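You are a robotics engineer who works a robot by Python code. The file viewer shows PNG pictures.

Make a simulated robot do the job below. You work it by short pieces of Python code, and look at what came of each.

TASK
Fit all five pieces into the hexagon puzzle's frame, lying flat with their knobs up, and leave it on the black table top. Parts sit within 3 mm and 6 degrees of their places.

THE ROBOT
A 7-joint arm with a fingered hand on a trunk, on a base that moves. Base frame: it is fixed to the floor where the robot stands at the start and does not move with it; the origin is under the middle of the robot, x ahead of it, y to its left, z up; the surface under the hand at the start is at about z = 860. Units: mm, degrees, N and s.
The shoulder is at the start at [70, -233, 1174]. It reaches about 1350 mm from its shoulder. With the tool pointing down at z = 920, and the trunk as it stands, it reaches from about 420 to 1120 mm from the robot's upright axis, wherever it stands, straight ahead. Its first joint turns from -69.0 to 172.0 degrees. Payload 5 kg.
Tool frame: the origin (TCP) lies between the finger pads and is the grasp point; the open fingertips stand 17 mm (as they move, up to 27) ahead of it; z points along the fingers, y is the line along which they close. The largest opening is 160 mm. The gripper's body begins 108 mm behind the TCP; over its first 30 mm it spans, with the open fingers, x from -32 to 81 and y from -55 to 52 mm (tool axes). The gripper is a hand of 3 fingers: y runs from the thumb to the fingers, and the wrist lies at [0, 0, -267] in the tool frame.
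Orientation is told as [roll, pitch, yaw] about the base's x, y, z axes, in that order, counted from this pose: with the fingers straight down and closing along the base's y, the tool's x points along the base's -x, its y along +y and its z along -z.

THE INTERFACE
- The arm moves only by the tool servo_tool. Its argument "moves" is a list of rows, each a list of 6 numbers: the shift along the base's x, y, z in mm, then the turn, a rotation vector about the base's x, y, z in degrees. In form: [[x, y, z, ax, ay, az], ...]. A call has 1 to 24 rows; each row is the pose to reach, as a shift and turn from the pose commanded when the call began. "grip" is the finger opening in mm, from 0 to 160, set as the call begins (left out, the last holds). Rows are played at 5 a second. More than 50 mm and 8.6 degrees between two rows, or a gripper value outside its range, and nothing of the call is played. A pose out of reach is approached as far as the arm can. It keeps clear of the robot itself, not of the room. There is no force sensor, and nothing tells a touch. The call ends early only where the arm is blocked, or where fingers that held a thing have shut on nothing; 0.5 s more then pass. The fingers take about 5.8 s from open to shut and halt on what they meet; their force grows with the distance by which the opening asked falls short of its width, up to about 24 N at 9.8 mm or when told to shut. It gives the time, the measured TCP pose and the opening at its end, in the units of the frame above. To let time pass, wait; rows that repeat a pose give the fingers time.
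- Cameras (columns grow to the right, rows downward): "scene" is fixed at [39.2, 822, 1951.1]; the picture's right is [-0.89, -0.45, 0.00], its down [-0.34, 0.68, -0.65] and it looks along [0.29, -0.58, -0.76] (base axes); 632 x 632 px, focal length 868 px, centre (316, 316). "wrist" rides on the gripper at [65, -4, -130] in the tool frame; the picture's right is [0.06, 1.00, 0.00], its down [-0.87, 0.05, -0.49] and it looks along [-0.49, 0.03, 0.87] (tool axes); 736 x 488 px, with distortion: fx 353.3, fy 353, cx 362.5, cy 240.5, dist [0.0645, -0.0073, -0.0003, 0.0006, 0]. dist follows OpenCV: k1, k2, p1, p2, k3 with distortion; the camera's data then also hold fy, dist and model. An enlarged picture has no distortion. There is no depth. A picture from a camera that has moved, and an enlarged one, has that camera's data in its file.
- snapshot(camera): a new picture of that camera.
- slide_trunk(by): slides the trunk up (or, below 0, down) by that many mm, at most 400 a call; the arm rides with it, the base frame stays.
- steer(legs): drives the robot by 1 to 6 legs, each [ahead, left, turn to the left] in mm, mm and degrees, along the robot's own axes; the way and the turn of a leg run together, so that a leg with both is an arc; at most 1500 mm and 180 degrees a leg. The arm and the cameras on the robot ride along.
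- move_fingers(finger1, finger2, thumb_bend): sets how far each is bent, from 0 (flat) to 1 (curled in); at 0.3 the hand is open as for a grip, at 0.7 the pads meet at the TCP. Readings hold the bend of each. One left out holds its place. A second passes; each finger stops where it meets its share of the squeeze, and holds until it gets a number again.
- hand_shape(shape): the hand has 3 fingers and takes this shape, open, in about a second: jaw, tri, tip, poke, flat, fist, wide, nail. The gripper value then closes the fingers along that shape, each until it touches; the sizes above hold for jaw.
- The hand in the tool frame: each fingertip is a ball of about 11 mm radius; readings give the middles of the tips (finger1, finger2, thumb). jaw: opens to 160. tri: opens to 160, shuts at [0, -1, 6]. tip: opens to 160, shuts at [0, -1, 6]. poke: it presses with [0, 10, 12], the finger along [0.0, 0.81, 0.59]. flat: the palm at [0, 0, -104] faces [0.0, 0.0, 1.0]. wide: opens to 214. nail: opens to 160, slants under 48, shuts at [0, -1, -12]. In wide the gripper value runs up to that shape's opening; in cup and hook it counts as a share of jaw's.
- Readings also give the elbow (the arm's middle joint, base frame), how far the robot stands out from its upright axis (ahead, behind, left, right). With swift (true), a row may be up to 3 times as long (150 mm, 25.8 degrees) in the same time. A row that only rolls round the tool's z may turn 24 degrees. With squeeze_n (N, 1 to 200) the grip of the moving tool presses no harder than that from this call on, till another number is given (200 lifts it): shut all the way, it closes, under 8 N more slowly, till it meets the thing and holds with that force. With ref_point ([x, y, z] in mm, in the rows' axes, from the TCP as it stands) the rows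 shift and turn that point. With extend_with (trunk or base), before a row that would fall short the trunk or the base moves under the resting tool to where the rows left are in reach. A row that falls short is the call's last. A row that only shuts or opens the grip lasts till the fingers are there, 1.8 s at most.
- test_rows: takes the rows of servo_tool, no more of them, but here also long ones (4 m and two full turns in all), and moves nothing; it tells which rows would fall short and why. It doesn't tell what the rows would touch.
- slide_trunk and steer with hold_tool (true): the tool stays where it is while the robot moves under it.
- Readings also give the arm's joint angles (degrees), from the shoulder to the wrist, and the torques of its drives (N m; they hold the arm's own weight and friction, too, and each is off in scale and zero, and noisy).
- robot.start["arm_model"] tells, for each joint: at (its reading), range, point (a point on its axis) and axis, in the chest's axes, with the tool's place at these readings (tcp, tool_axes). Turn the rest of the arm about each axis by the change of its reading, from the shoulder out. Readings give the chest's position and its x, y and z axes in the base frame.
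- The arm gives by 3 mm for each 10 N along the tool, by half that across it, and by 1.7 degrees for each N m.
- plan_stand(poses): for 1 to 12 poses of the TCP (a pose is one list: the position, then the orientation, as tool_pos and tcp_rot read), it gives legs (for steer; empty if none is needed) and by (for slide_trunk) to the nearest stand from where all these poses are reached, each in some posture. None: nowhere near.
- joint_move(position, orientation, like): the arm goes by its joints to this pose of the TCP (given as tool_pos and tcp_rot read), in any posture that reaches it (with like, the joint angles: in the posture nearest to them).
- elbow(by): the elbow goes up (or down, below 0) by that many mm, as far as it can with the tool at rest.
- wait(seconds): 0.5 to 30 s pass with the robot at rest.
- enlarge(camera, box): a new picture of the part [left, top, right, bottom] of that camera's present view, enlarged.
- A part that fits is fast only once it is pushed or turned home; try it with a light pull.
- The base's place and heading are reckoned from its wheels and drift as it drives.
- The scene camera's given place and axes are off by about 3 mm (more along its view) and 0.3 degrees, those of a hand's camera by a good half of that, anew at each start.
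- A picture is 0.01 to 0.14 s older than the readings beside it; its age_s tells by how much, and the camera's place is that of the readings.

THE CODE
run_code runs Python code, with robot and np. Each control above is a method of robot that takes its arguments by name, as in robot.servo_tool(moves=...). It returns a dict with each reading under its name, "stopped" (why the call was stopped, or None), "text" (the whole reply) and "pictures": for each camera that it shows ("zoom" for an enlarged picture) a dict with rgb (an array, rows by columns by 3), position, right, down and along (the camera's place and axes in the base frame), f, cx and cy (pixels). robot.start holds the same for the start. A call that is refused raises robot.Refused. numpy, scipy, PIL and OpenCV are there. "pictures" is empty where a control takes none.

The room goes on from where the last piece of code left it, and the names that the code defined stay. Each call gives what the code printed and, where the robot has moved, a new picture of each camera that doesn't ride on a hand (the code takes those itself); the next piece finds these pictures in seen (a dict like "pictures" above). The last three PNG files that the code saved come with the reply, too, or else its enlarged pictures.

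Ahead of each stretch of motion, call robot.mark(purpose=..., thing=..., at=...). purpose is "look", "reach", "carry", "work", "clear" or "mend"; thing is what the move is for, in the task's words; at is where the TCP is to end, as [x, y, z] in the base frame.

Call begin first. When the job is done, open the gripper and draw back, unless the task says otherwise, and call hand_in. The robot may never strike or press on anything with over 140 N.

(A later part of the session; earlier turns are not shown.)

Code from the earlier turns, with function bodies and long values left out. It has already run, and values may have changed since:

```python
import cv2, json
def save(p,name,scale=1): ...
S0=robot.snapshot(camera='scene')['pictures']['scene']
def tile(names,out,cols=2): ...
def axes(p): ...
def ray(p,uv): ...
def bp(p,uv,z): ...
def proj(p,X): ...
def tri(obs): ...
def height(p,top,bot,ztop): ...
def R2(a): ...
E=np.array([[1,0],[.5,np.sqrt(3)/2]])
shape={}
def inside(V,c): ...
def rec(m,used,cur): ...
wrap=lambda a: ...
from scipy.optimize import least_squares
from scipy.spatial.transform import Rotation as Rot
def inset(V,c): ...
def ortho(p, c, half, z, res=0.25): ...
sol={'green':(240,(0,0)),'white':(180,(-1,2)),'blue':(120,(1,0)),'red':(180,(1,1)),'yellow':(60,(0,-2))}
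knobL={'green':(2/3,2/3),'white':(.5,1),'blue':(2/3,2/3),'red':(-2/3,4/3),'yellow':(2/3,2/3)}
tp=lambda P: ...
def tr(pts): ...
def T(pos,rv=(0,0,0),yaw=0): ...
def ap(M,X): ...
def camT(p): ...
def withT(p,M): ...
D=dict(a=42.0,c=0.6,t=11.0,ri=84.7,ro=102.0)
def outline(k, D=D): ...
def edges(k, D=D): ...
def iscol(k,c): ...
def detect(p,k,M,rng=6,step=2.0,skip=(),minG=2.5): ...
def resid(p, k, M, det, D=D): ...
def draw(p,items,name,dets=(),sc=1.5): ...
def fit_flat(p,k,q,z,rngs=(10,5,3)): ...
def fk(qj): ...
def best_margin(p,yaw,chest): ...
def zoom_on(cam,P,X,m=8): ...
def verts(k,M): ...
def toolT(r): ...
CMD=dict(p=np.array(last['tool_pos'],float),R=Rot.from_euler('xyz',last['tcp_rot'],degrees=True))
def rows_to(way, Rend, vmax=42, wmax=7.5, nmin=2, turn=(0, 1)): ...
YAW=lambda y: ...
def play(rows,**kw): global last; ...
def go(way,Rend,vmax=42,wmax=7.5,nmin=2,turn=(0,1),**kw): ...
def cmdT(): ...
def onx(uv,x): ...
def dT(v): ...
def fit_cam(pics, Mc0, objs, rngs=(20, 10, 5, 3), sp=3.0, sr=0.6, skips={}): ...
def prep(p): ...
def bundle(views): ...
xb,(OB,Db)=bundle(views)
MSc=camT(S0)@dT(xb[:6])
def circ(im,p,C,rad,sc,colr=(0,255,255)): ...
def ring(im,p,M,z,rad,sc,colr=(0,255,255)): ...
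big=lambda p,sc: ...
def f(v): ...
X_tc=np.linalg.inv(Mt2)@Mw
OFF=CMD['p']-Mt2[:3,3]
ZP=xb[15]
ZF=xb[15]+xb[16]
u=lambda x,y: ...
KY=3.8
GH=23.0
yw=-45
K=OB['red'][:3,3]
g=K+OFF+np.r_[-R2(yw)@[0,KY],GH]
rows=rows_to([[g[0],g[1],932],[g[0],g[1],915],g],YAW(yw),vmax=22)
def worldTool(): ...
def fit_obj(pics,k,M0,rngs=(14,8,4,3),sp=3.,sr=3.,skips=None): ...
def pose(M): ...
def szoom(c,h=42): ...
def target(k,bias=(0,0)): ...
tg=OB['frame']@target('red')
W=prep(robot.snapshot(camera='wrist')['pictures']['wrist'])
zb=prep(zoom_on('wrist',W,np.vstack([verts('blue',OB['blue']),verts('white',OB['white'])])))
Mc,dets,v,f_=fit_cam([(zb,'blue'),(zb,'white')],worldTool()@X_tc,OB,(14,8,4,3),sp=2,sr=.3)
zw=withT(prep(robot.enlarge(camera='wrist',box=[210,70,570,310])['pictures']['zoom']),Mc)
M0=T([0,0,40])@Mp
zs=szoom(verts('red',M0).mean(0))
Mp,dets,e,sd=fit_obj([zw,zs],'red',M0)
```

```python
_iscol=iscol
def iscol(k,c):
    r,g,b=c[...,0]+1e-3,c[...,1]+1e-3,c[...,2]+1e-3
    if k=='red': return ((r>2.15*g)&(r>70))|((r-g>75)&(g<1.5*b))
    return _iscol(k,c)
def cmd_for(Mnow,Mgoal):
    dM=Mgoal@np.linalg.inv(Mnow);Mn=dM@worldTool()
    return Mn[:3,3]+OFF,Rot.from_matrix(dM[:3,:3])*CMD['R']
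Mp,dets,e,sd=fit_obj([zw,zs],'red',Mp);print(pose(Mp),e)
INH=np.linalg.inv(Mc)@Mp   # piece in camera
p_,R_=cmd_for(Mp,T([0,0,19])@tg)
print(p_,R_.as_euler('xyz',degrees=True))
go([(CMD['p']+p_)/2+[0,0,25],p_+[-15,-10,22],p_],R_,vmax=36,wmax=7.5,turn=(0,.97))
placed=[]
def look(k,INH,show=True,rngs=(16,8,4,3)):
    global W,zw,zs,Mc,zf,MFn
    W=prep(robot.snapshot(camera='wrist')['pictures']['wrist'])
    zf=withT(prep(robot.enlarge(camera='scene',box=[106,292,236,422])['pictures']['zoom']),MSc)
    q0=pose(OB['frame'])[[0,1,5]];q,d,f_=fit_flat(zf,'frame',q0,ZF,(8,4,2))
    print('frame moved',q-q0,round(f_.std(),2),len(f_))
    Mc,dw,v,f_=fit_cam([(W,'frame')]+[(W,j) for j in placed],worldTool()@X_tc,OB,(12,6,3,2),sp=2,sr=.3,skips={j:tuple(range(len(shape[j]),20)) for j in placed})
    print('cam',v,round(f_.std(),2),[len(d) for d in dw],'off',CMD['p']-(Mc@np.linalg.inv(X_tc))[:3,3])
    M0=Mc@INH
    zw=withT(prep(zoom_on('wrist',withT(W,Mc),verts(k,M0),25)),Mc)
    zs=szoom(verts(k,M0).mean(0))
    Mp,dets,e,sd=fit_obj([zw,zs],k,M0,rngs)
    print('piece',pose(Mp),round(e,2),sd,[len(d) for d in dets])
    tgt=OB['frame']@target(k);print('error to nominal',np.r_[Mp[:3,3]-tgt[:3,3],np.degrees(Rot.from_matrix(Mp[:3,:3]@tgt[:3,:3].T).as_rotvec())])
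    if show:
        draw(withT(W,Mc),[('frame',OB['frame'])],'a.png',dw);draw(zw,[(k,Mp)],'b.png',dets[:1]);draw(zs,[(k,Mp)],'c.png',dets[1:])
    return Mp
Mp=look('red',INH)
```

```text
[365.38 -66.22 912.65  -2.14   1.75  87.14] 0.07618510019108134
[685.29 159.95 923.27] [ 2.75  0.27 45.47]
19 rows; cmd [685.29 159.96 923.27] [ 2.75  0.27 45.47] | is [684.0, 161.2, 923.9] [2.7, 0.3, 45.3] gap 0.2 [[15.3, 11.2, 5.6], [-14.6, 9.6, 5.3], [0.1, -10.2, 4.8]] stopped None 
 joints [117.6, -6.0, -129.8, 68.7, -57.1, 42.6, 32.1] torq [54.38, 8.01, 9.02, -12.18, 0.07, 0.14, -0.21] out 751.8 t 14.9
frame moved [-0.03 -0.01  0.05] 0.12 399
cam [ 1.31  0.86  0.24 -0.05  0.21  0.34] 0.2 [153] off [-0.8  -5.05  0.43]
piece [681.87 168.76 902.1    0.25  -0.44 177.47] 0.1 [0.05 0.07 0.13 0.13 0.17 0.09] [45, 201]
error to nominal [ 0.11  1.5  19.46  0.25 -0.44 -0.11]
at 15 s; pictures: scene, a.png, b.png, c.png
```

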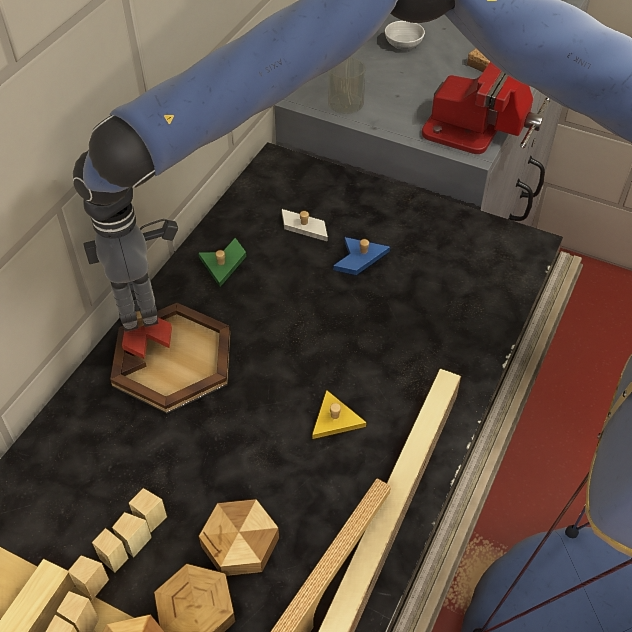

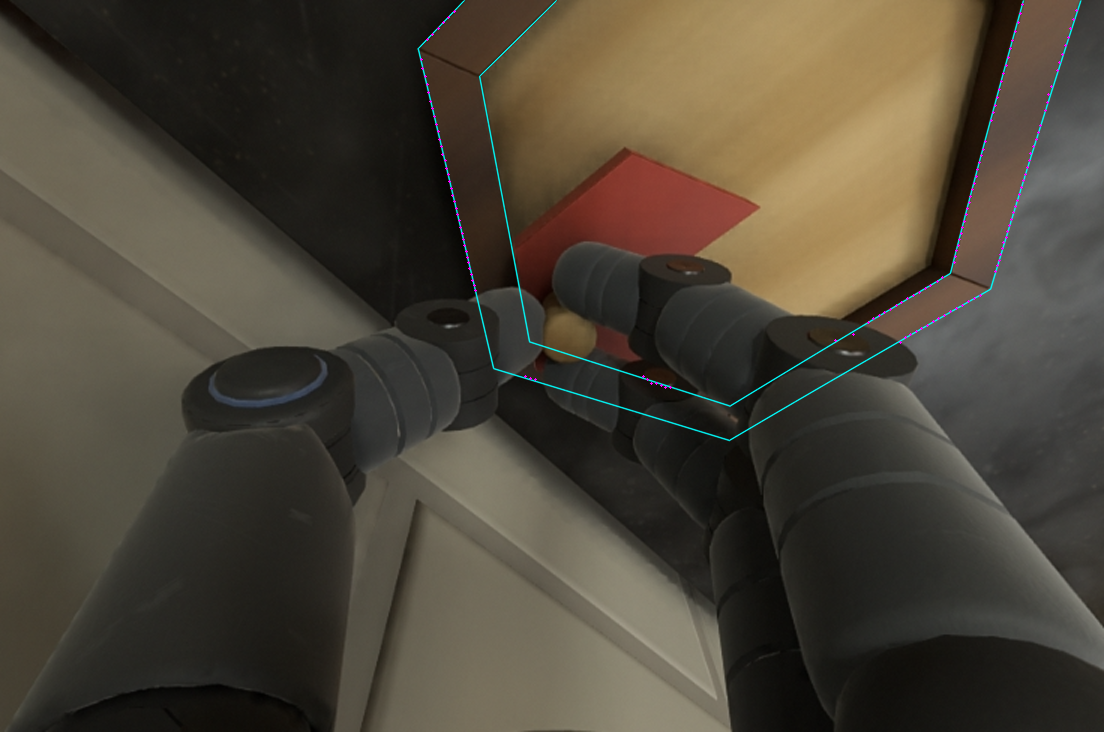

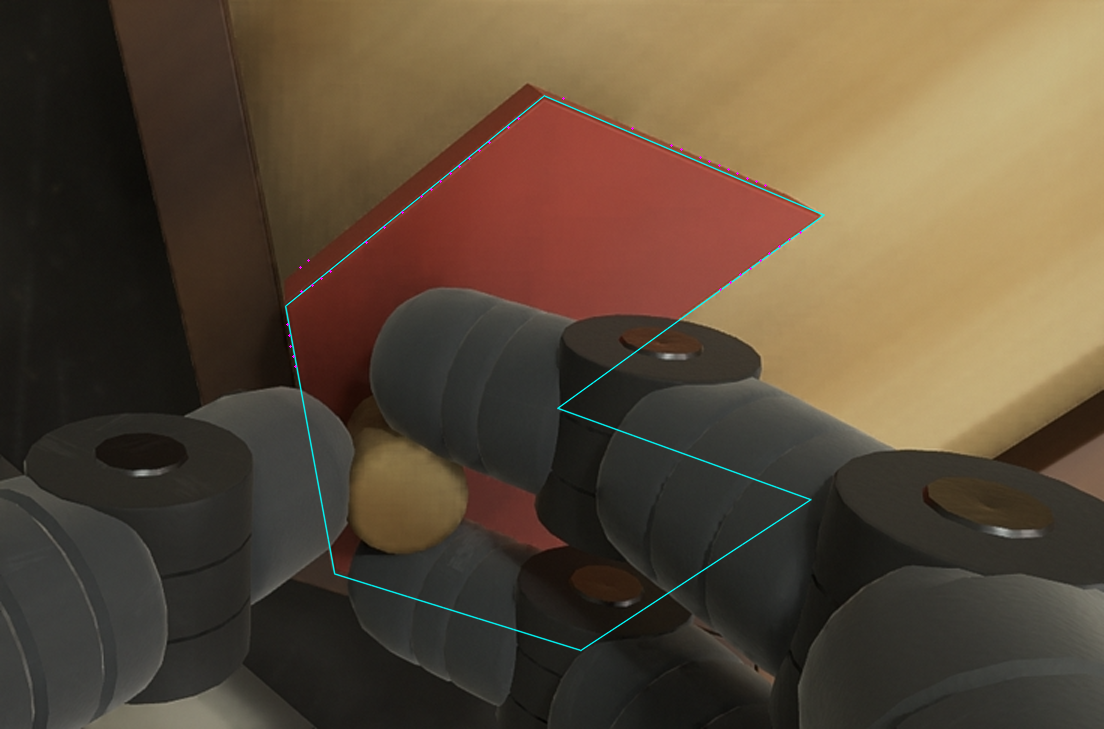

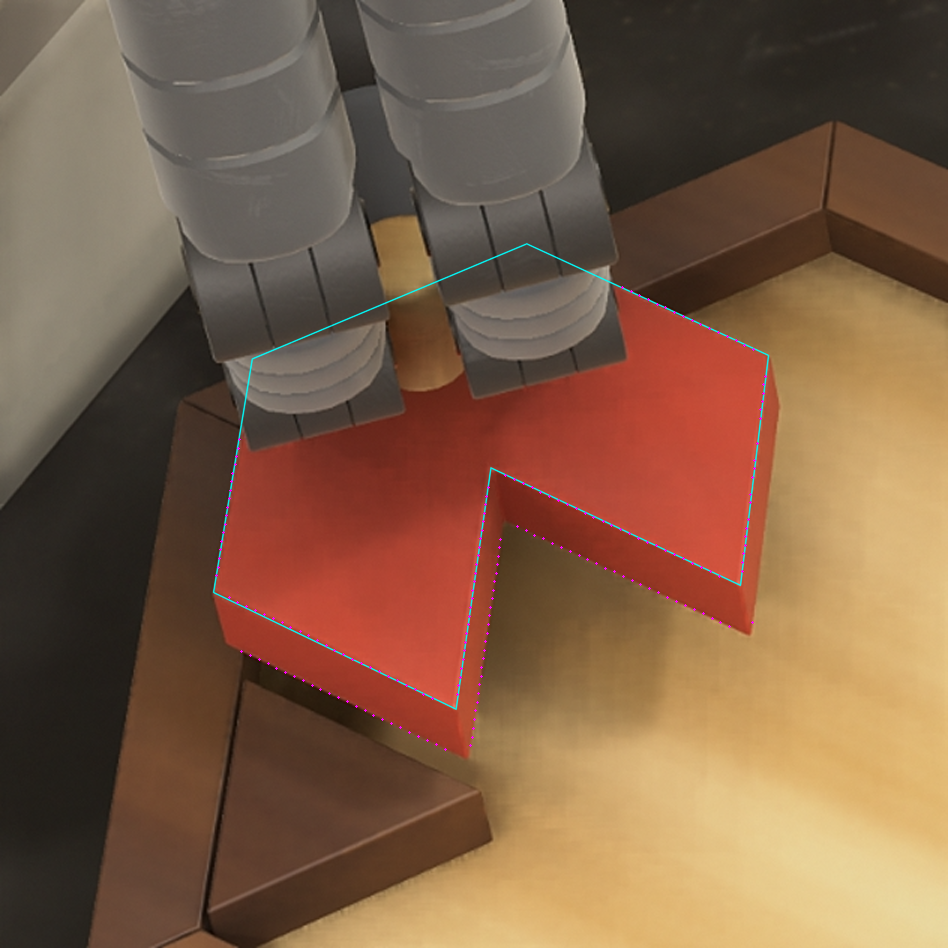

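```python
HM=np.zeros((488,736),np.uint8)
for poly in ([(0,732),(30,700),(175,420),(172,370),(240,335),(330,325),(395,292),(500,278),(548,295),(560,400),(500,435),(380,510),(340,732)],
             [(540,300),(552,245),(590,232),(660,243),(738,255),(745,290),(850,308),(925,345),(935,385),(1010,470),(1104,620),(1104,732),(700,732),(700,540),(620,470),(540,400)]):
    cv2.fillPoly(HM,[(np.array(poly)/1.5).astype(np.int32)],1)
_detect=detect;USEMASK=True
def detect(p,k,M,rng=6,step=2.0,skip=(),minG=2.5):
    d=_detect(p,k,M,rng,step,skip,minG)
    if USEMASK and 'dist' in p and len(d): d=d[HM[d[:,2].round().astype(int),d[:,1].round().astype(int)]==0]
    return d
Mp=look('red',INH,show=False)
INH=np.linalg.inv(Mc)@Mp
def insert(k,Mp,prof):
    # prof: (dx,dy,dz) of the piece from its nominal place, one per row
    tgt=OB['frame']@target(k);rows=[]
    for d in prof:
        p_,R_=cmd_for(Mp,T(d)@tgt)
        rows.append(np.r_[p_-CMD['p'],np.degrees((R_*CMD['R'].inv()).as_rotvec())].round(3).tolist())
    return rows
rows=insert('red',Mp,[(-.7,-.3,17),(-.7,-.3,14),(-.7,-.3,11),(-.7,-.3,8),(-.3,-.1,5),(.2,0,2),(.3,0,0)])
print(np.array(rows))
```

```text
frame moved [-0.03 -0.01  0.05] 0.12 399
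cam [0.4  0.7  0.74 0.   0.42 0.53] 0.1 [130] off [-1.03 -4.81  1.01]
piece [682.06 168.59 901.8    0.24  -0.45 177.49] 0.1 [0.05 0.07 0.13 0.13 0.18 0.09] [34, 203]
error to nominal [ 0.3   1.32 19.15  0.24 -0.45 -0.09]
[[ -0.83  -1.53  -2.16  -0.24   0.45   0.09]
 [ -0.83  -1.53  -5.16  -0.24   0.45   0.09]
 [ -0.83  -1.53  -8.16  -0.24   0.45   0.09]
 [ -0.83  -1.53 -11.16  -0.24   0.45   0.09]
 [ -0.43  -1.33 -14.16  -0.24   0.45   0.09]
 [  0.07  -1.23 -17.16  -0.24   0.45   0.09]
 [  0.17  -1.23 -19.16  -0.24   0.45   0.09]]
at 15 s; pictures: 082_zoom.png, 083_zoom.png, 084_zoom.png
```

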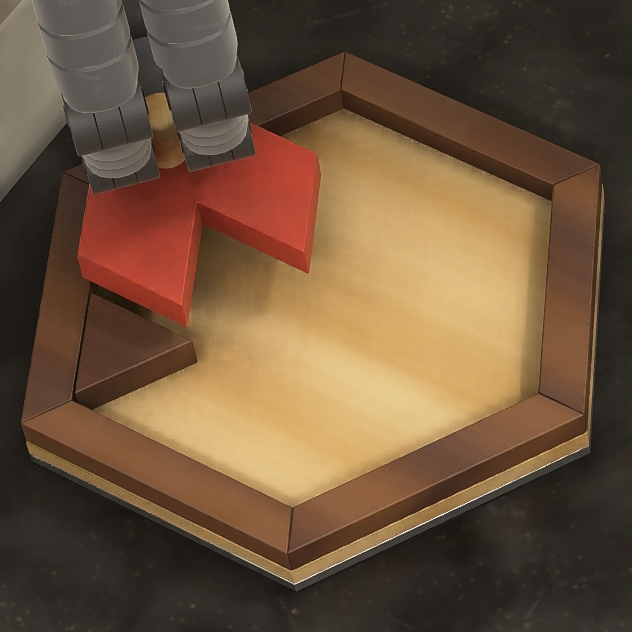

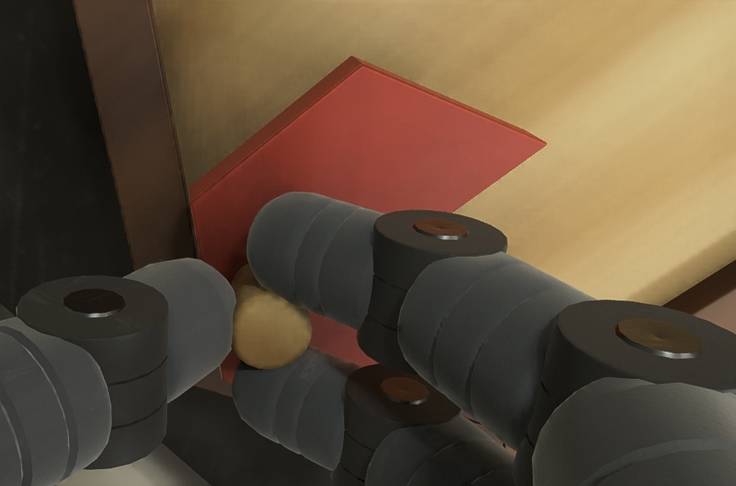

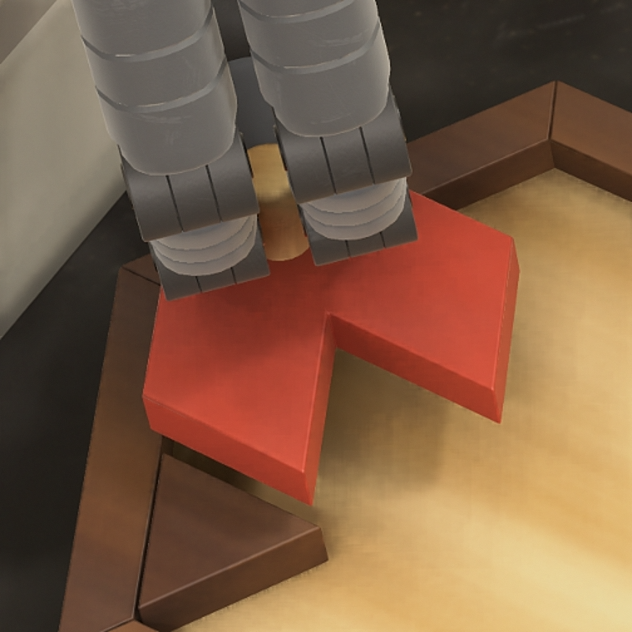

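```python
play(rows)
Mp=look('red',INH);INH=np.linalg.inv(Mc)@Mp
```

```text
7 rows; cmd [685.46 158.73 904.11] [ 2.9   0.76 45.56] | is [684.7, 159.9, 905.3] [3.0, 0.7, 45.3] gap 0.2 [[15.3, 11.2, 5.6], [-14.6, 9.6, 5.3], [0.1, -10.2, 4.8]] stopped None 
 joints [115.2, -5.5, -127.7, 67.6, -60.1, 40.6, 29.9] torq [55.53, 6.81, 8.44, -11.4, 0.17, 0.3, -0.24] out 754.8 t 16.5
frame moved [-0.03 -0.01  0.04] 0.1 395
cam [ 1.8   0.21 -0.44 -0.36  0.06  0.38] 0.08 [115] off [-0.62 -4.94 -0.21]
piece [681.72 167.15 882.97   0.33   0.27 177.28] 0.12 [0.06 0.1  0.19 0.14 0.21 0.12] [28, 151]
error to nominal [-0.04 -0.11  0.32  0.32  0.27 -0.3 ]
at 16 s; pictures: scene, a.png, b.png, c.png
```

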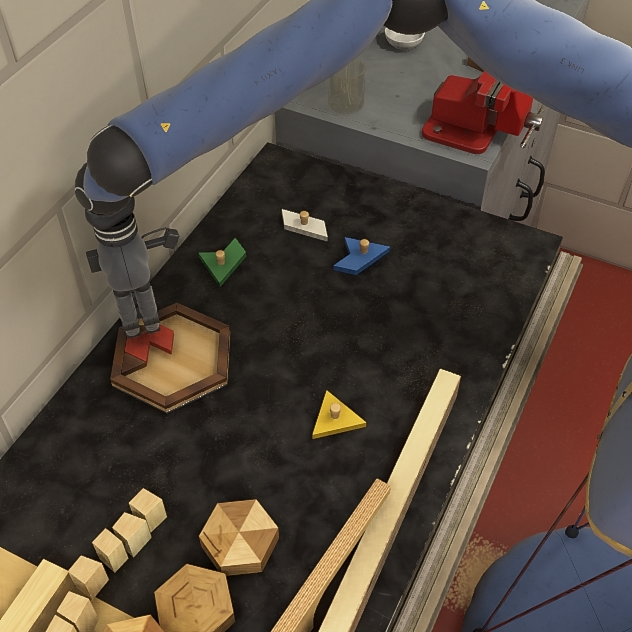

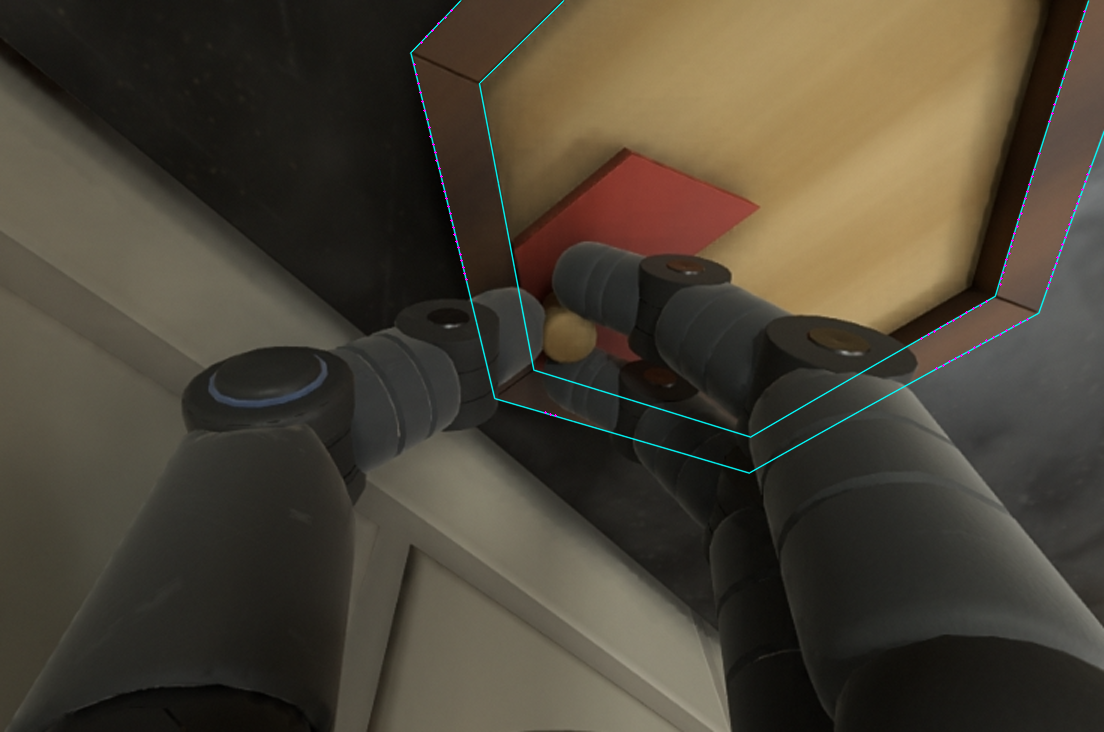

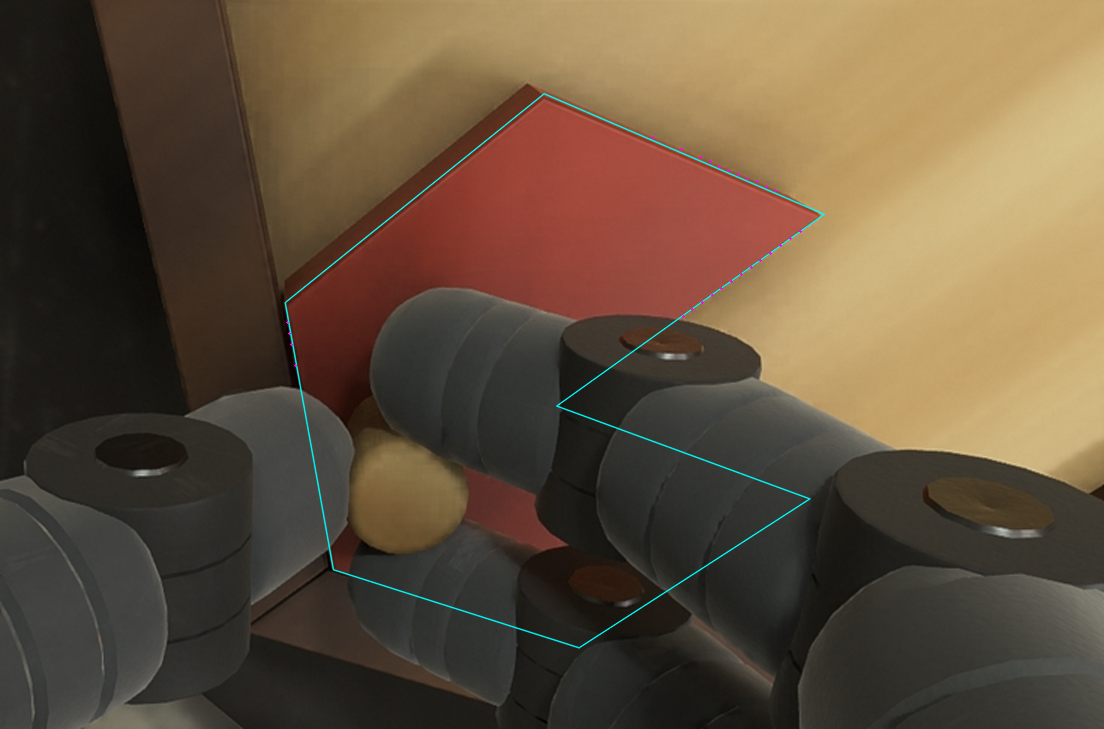

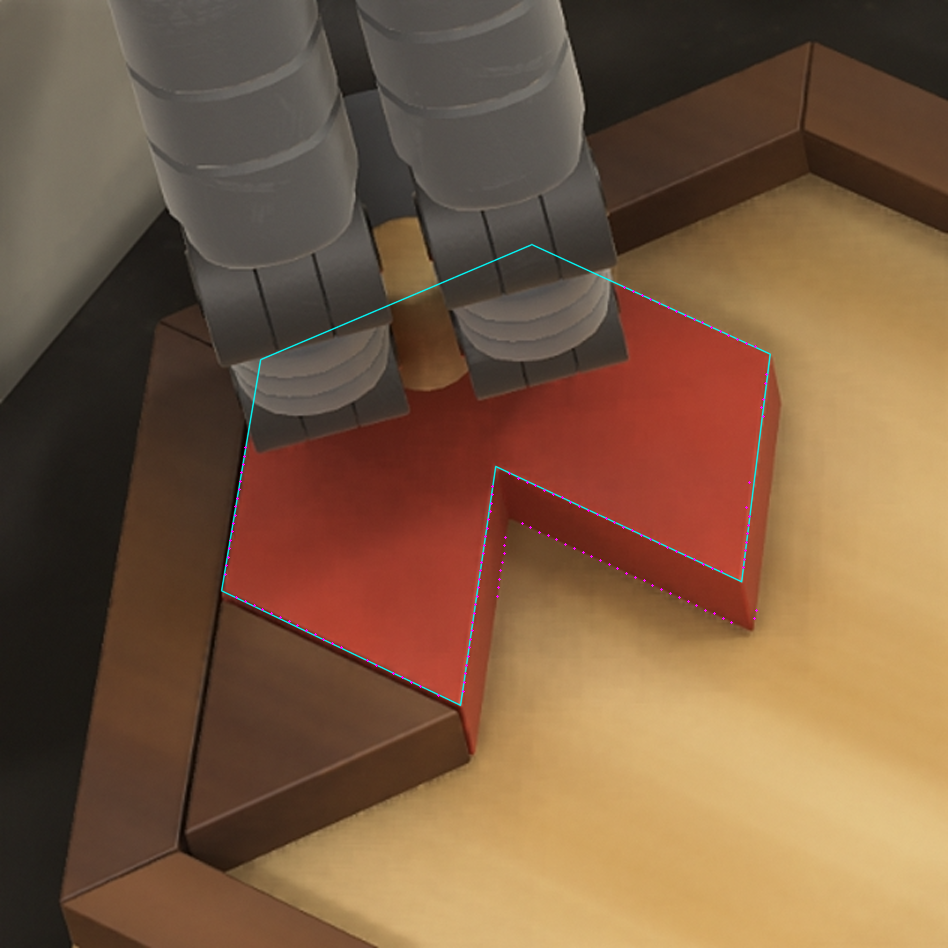

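```python
def remeasure(k,z=None):
    z=ZP if z is None else z
    zs=szoom(verts(k,OB[k]).mean(0));q0=pose(OB[k])[[0,1,5]]
    q,d,f_=fit_flat(zs,k,q0,z,(12,6,3));print(k,'scene',q,'shift',q-q0,round(f_.std(),2),len(f_));return q,len(f_)
remeasure('green')
OB['red']=Mp;placed=['red']
robot.mark(purpose='clear',thing='red piece',at=(CMD['p']+[0,0,35]).round(1).tolist())
play([[0,0,0,0,0,0]],grip=32)
OFF=np.array([-1.6,-4.2,0.5]);KY=5.5;GH=22.5
yw=-55
g=OB['green'][:3,3]+OFF+np.r_[-R2(yw)@[0,KY],GH]
robot.mark(purpose='reach',thing='green piece',at=g.round(1).tolist())
c=CMD['p'].copy()
rows=rows_to([c+[0,0,30],c+[-8,-5,62],g+[0,8,70],g+[0,0,24]],YAW(yw),vmax=36,wmax=8.2,turn=(.09,.97))
print(np.array(rows)[[0,1,2,3,4,5,6,-4,-3,-2,-1]],len(rows),np.abs(np.diff(np.array(rows)[:,5])).max())
```

```text
green scene [654.1  -27.21 147.19] shift [-0.01 -0.    0.01] 0.05 206
1 rows; cmd [685.46 158.73 904.11] [ 2.9   0.76 45.56] | is [684.7, 159.9, 905.6] [3.0, 0.7, 45.3] gap 33.3 [[15.3, 27.6, 5.5], [-15.0, 26.4, 6.3], [-0.2, -28.3, 4.7]] stopped None 
 joints [115.2, -5.5, -127.7, 67.6, -60.0, 40.6, 29.9] torq [54.02, 6.69, 8.84, -11.43, -0.01, 0.12, -0.32] out 754.8 t 17.4
[[  -0.     -0.      1.74   -0.     -0.     -0.  ]
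 [  -0.05   -0.03    6.73   -0.     -0.     -0.  ]
 [  -0.27   -0.17   14.63   -0.     -0.     -0.  ]
 [  -0.88   -0.55   25.07   -0.02   -0.     -0.57]
 [  -2.33   -1.46   37.65   -0.2    -0.04   -6.06]
 [  -5.57   -5.59   50.72   -0.41   -0.07  -12.37]
 [  -9.26  -20.08   56.42   -0.65   -0.11  -19.33]
 [ -37.07 -188.53   27.42   -3.27   -0.57  -97.62]
 [ -37.38 -191.67   20.19   -3.37   -0.59 -100.52]
 [ -37.45 -192.96   15.37   -3.37   -0.59 -100.52]
 [ -37.46 -193.29   13.66   -3.37   -0.59 -100.52]] 21 8.152999999999999
at 17 s; pictures: scene, 092_zoom.png
```

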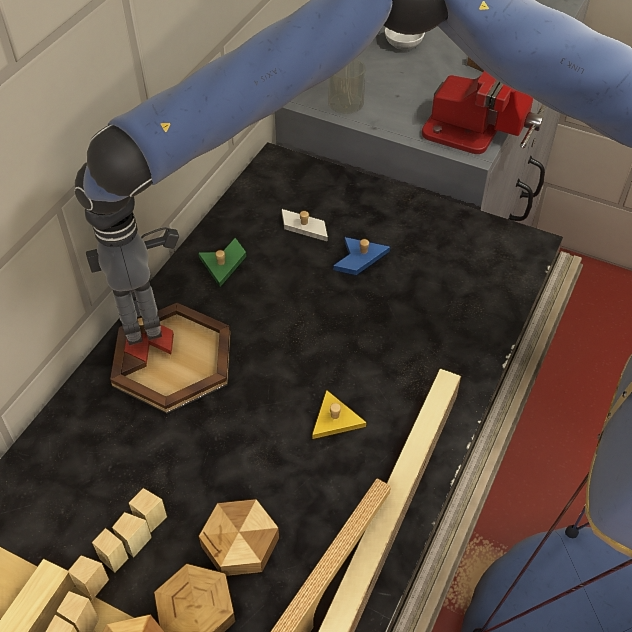

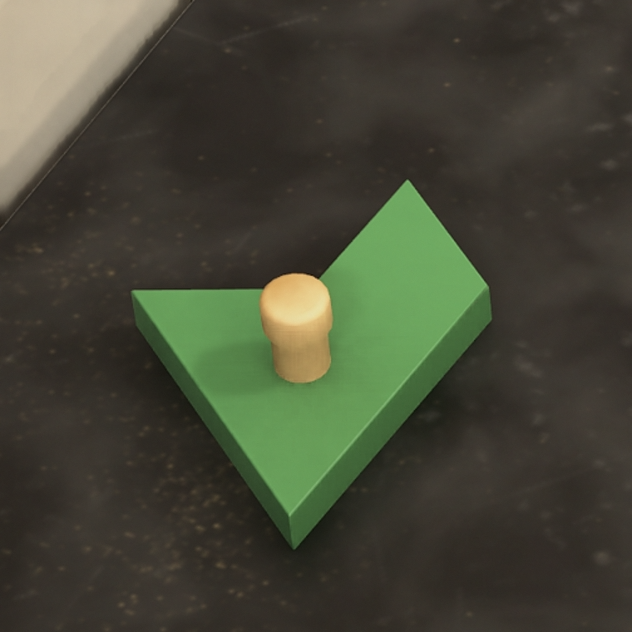

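```python
play(rows)
def pregrasp(k,others=()):
    global W,Mc,zw
    q,n_=remeasure(k)
    W=prep(robot.snapshot(camera='wrist')['pictures']['wrist'])
    zw=prep(zoom_on('wrist',withT(W,worldTool()@X_tc),verts(k,OB[k]),25))
    Mc,dets,v,f_=fit_cam([(zw,k)]+[(W,j) for j in others],worldTool()@X_tc,OB,(20,10,5,3),sp=2,sr=.3)
    Mt=Mc@np.linalg.inv(X_tc)
    print(v,round(f_.std(),2),[len(d) for d in dets],'knob in tool',(np.linalg.inv(Mt)@OB[k])[:3,3],'off',CMD['p']-Mt[:3,3])
    draw(withT(zw,Mc),[(k,OB[k])],'a.png',dets[:1])
    return CMD['p']-Mt[:3,3]
off=pregrasp('green')
ZI=ZF+D['t']-10
def survey(keys_,name='b.png'):
    zf=withT(prep(robot.enlarge(camera='scene',box=[108,294,234,420])['pictures']['zoom']),MSc)
    q0=pose(OB['frame'])[[0,1,5]];q,d,f_=fit_flat(zf,'frame',q0,ZF,(8,4,2));print('frame moved',q-q0,round(f_.std(),2),len(f_))
    for k in keys_:
        zs=szoom(verts(k,OB[k]).mean(0));q=pose(OB[k])[[0,1,5]]
        for rg in(8,4,3):
            det=detect(zs,k,T([q[0],q[1],ZI],yaw=q[2]),rg,step=1.5,skip=tuple(range(len(shape[k]),20)))
            s=least_squares(lambda q:resid(zs,k,T([q[0],q[1],ZI],yaw=q[2]),det),q,loss='soft_l1',f_scale=0.15);q=s.x
        OB[k]=T([q[0],q[1],ZI],yaw=q[2]);e=q-pose(OB['frame']@target(k))[[0,1,5]];e[2]=wrap(e[2])
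        print(k,'off nominal',e,round(s.fun.std(),2),len(det))
    draw(zf,[(k,OB[k]) for k in keys_],name)
survey(placed)
```

```text
21 rows; cmd [648.   -34.56 917.77] [  0.   0. -55.] | is [645.9, -32.8, 917.6] [0.1, 0.1, -55.1] gap 33.2 [[15.3, 27.6, 5.5], [-15.0, 26.4, 6.3], [-0.2, -28.3, 4.7]] stopped None 
 joints [115.1, 16.3, -118.4, 87.5, -70.0, 24.7, 124.8] torq [51.24, -0.75, 14.94, -7.99, 0.25, 0.08, -0.29] out 721.8 t 22.1
green scene [654.09 -27.22 147.21] shift [-0.01 -0.01  0.03] 0.06 166
[ 0.56 -0.21 -0.05 -0.17  0.08  0.08] 0.06 [129] knob in tool [ 0.25  4.63 46.65] off [-2.3  -4.55  0.36]
frame moved [-0.04  0.02  0.03] 0.11 422
red off nominal [ 0.83 -0.49 -0.5 ] 0.08 136
at 22 s; pictures: scene, a.png, b.png
```

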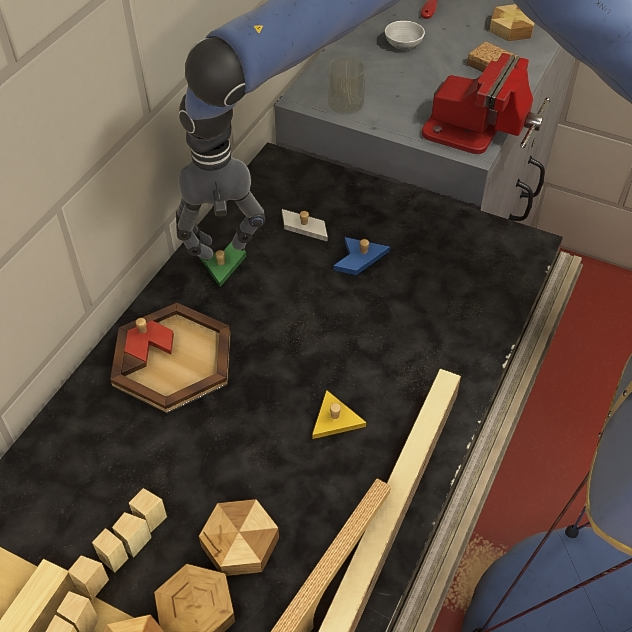

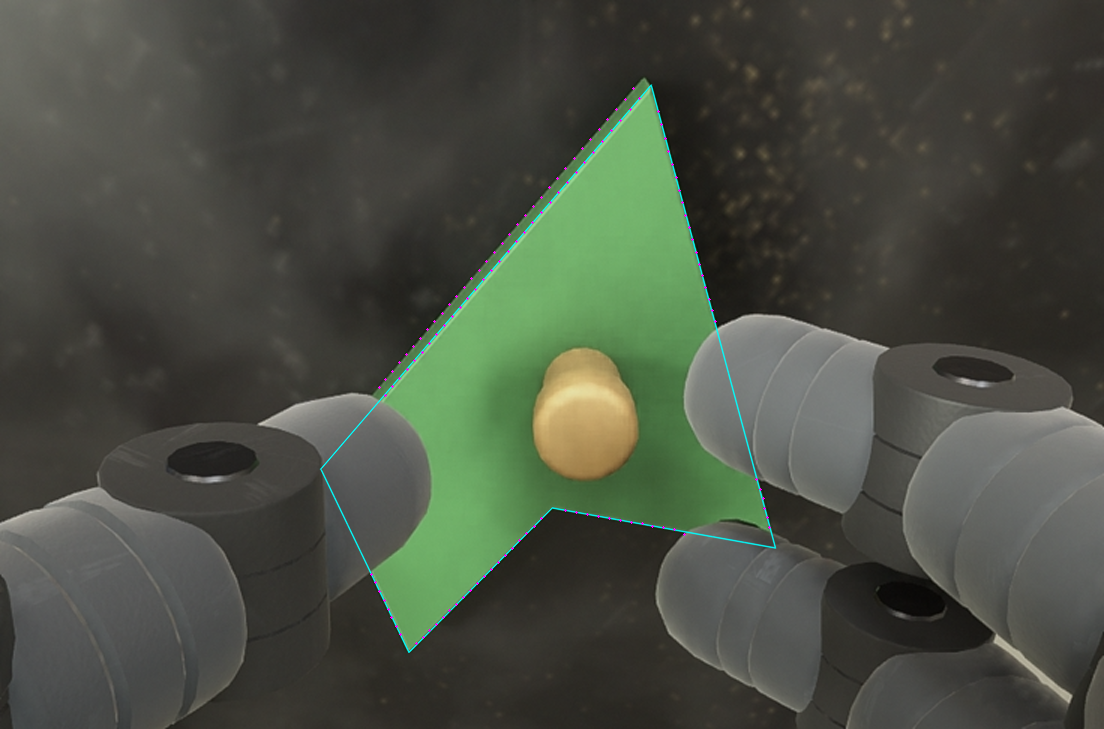

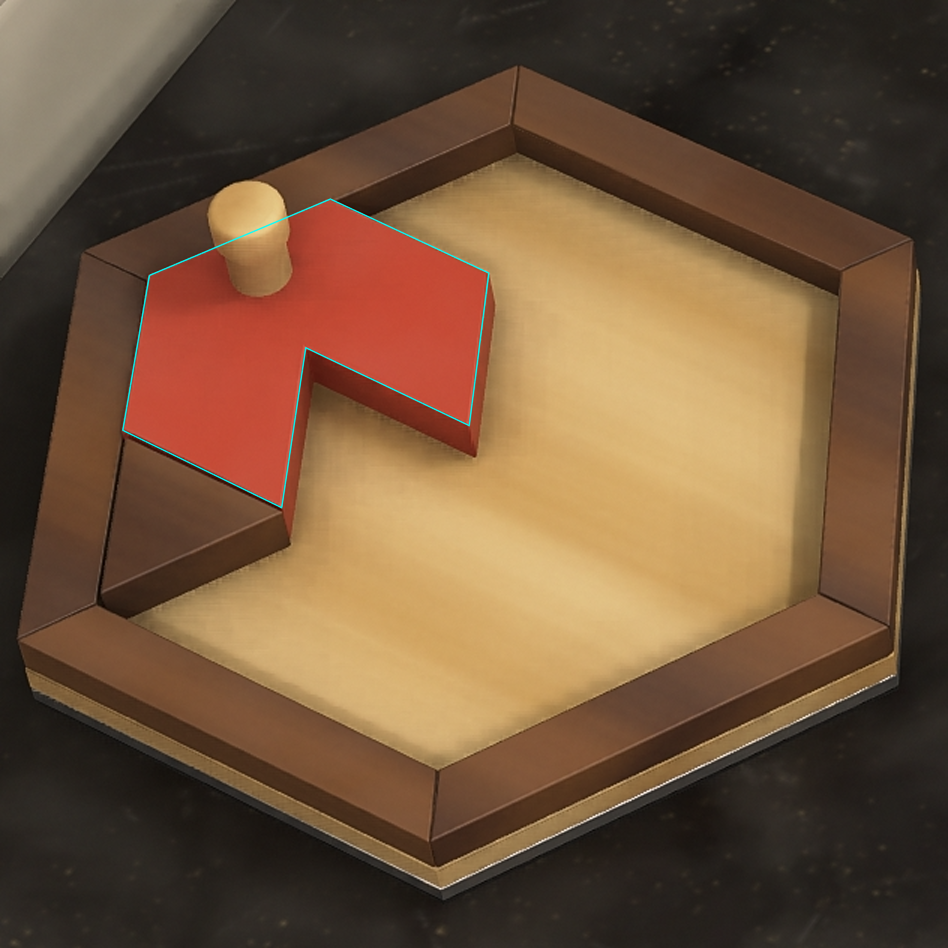

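```python
def grasp(k,off,yw,sq=8):
    global OFF,Mp,INH,zw,zs,Mc
    OFF=off
    g=OB[k][:3,3]+OFF+np.r_[-R2(yw)@[0,KY],GH]
    go([g],YAW(yw),vmax=12)
    play([[0,0,0,0,0,0]],grip=0,squeeze_n=sq)
    W=robot.snapshot(camera='wrist')['pictures']['wrist'];Mc=worldTool()@X_tc
    zw=withT(prep(zoom_on('wrist',withT(W,Mc),verts(k,OB[k]),25)),Mc)
    zs=szoom(verts(k,OB[k]).mean(0))
    Mp,dets,e,sd=fit_obj([zw,zs],k,OB[k],(20,10,5,3))
    print('held',pose(Mp),'moved',pose(Mp)-pose(OB[k]),round(e,2),[len(d) for d in dets],'in tool',(np.linalg.inv(worldTool())@Mp)[:3,3])
    draw(zw,[(k,Mp)],'a.png',dets[:1]);draw(zs,[(k,Mp)],'b.png',dets[1:])
    INH=np.linalg.inv(Mc)@Mp
grasp('green',off,yw)
```

```text
3 rows; cmd [647.3  -34.91 893.63] [  0.   0. -55.] | is [645.3, -32.8, 893.4] [0.0, 0.2, -55.0] gap 33.2 [[15.3, 27.6, 5.5], [-15.0, 26.4, 6.3], [-0.2, -28.3, 4.7]] stopped None 
 joints [113.4, 16.5, -118.5, 87.9, -69.2, 22.9, 125.2] torq [52.77, -0.84, 14.17, -6.95, 0.21, 0.04, -0.3] out 720.8 t 23.2
1 rows; cmd [647.3  -34.91 893.63] [  0.   0. -55.] | is [645.3, -32.8, 893.3] [0.0, 0.2, -55.1] gap 4.4 [[15.1, 12.8, 5.8], [-14.6, 8.1, 5.0], [0.0, -12.9, 4.2]] stopped None 
 joints [113.4, 16.5, -118.5, 87.9, -69.2, 22.9, 125.2] torq [53.29, 0.05, 13.16, -7.38, -0.08, 0.08, -0.25] out 709.8 t 25.1
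held [652.07 -28.1  870.03  -0.63  -0.12 147.16] moved [-2.03 -0.89 -0.74 -0.63 -0.12 -0.02] 0.19 [126, 172] in tool [ 0.43  3.32 23.24]
at 25 s; pictures: scene, a.png, b.png
```

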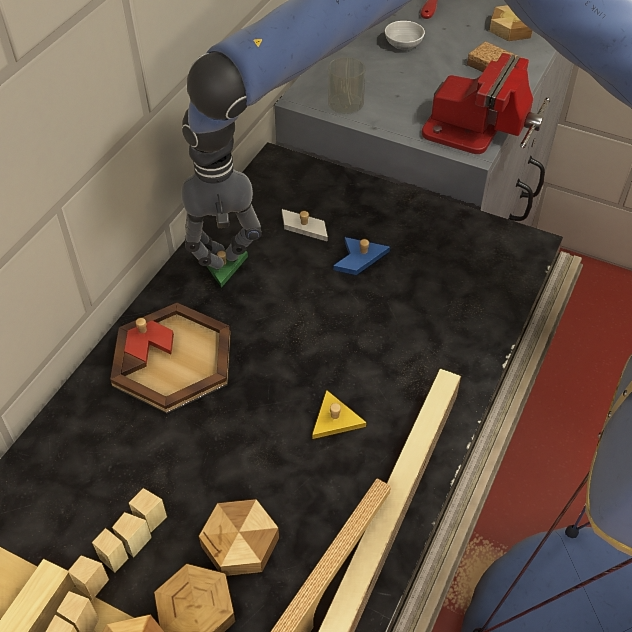

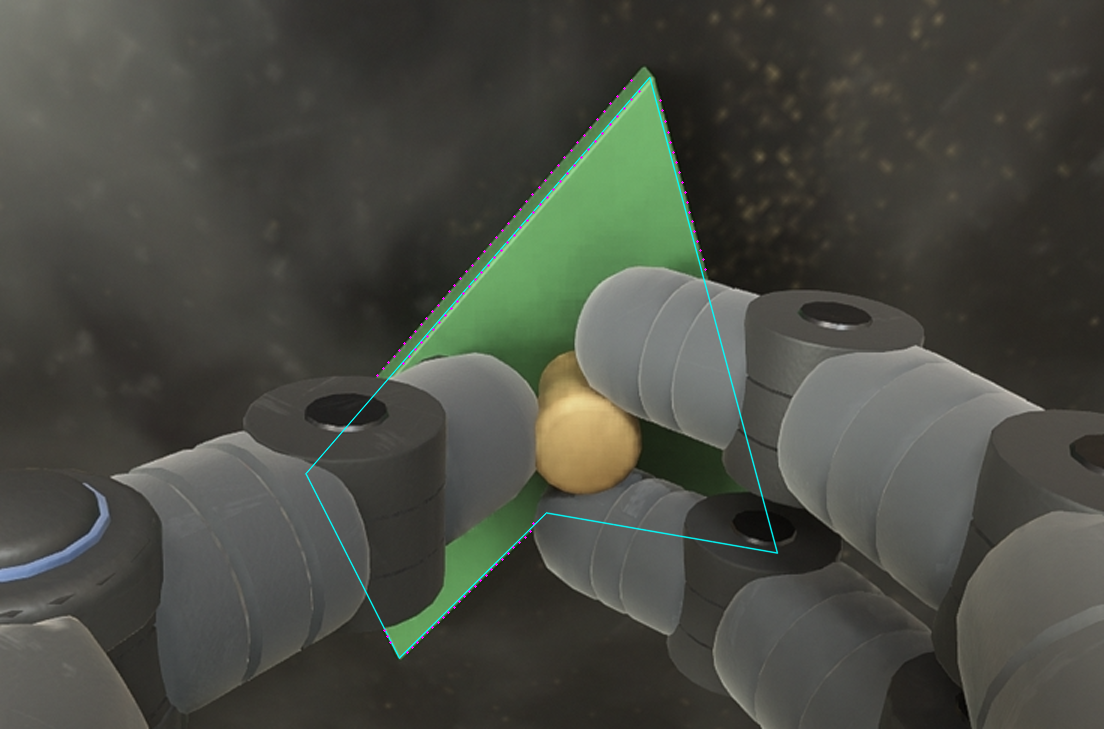

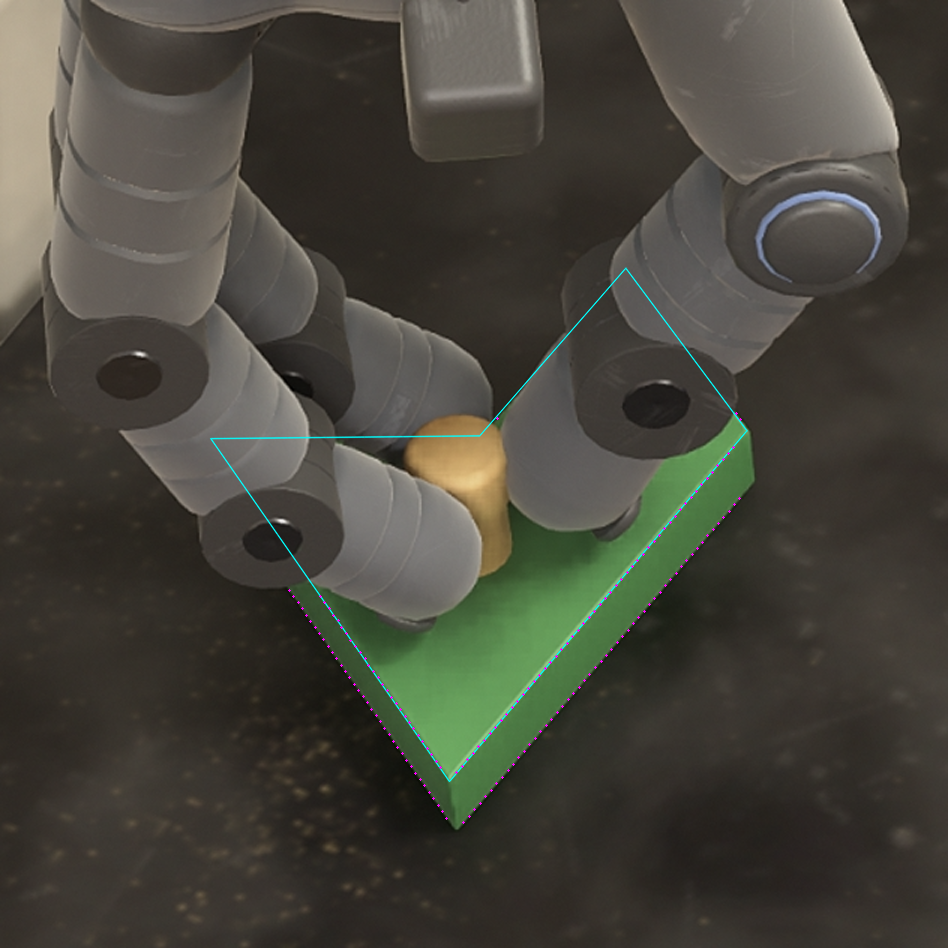

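```python
def carry(k,off_there,lift=62,hover=19,turn=(.06,.93)):
    global OFF,Mp,INH
    tg=OB['frame']@target(k)
    M0=T(Mp[:3,3],yaw=pose(Mp)[5])
    p_,R_=cmd_for(M0,T([0,0,hover])@tg);p_=p_-OFF+off_there;OFF=np.array(off_there)
    robot.mark(purpose='carry',thing=f'{k} piece',at=(p_-[0,0,hover]).round(1).tolist())
    c=CMD['p'].copy()
    go([c+[0,0,lift],[p_[0],p_[1],c[2]+lift],p_],R_,vmax=38,wmax=8.0,turn=turn)
    Mp=look(k,INH,rngs=(24,12,6,3));INH=np.linalg.inv(Mc)@Mp
carry('green',[-1.3,-4.6,0.4])
```

```text
20 rows; cmd [618.22 126.52 925.29] [ 0.    0.   35.42] | is [616.5, 127.6, 923.6] [0.0, -0.3, 35.5] gap 4.3 [[15.1, 12.8, 5.8], [-15.0, 7.2, 5.0], [0.0, -12.9, 4.2]] stopped None 
 joints [121.3, 0.1, -126.3, 84.8, -56.5, 33.8, 49.4] torq [50.03, 6.43, 10.68, -10.38, -0.07, 0.01, -0.31] out 668.8 t 29.5
frame moved [-0.01 -0.01  0.05] 0.1 319
cam [ 0.81  0.41 -0.11  0.    0.07  0.04] 0.29 [246, 27] off [-0.92 -5.55  0.1 ]
piece [ 616.12  134.3   903.29   -1.16   -1.63 -121.57] 0.15 [0.04 0.04 0.05 0.11 0.12 0.04] [124, 182]
error to nominal [-1.12  0.73 20.64 -1.17 -1.62  0.87]
at 30 s; pictures: scene, a.png, b.png, c.png
```

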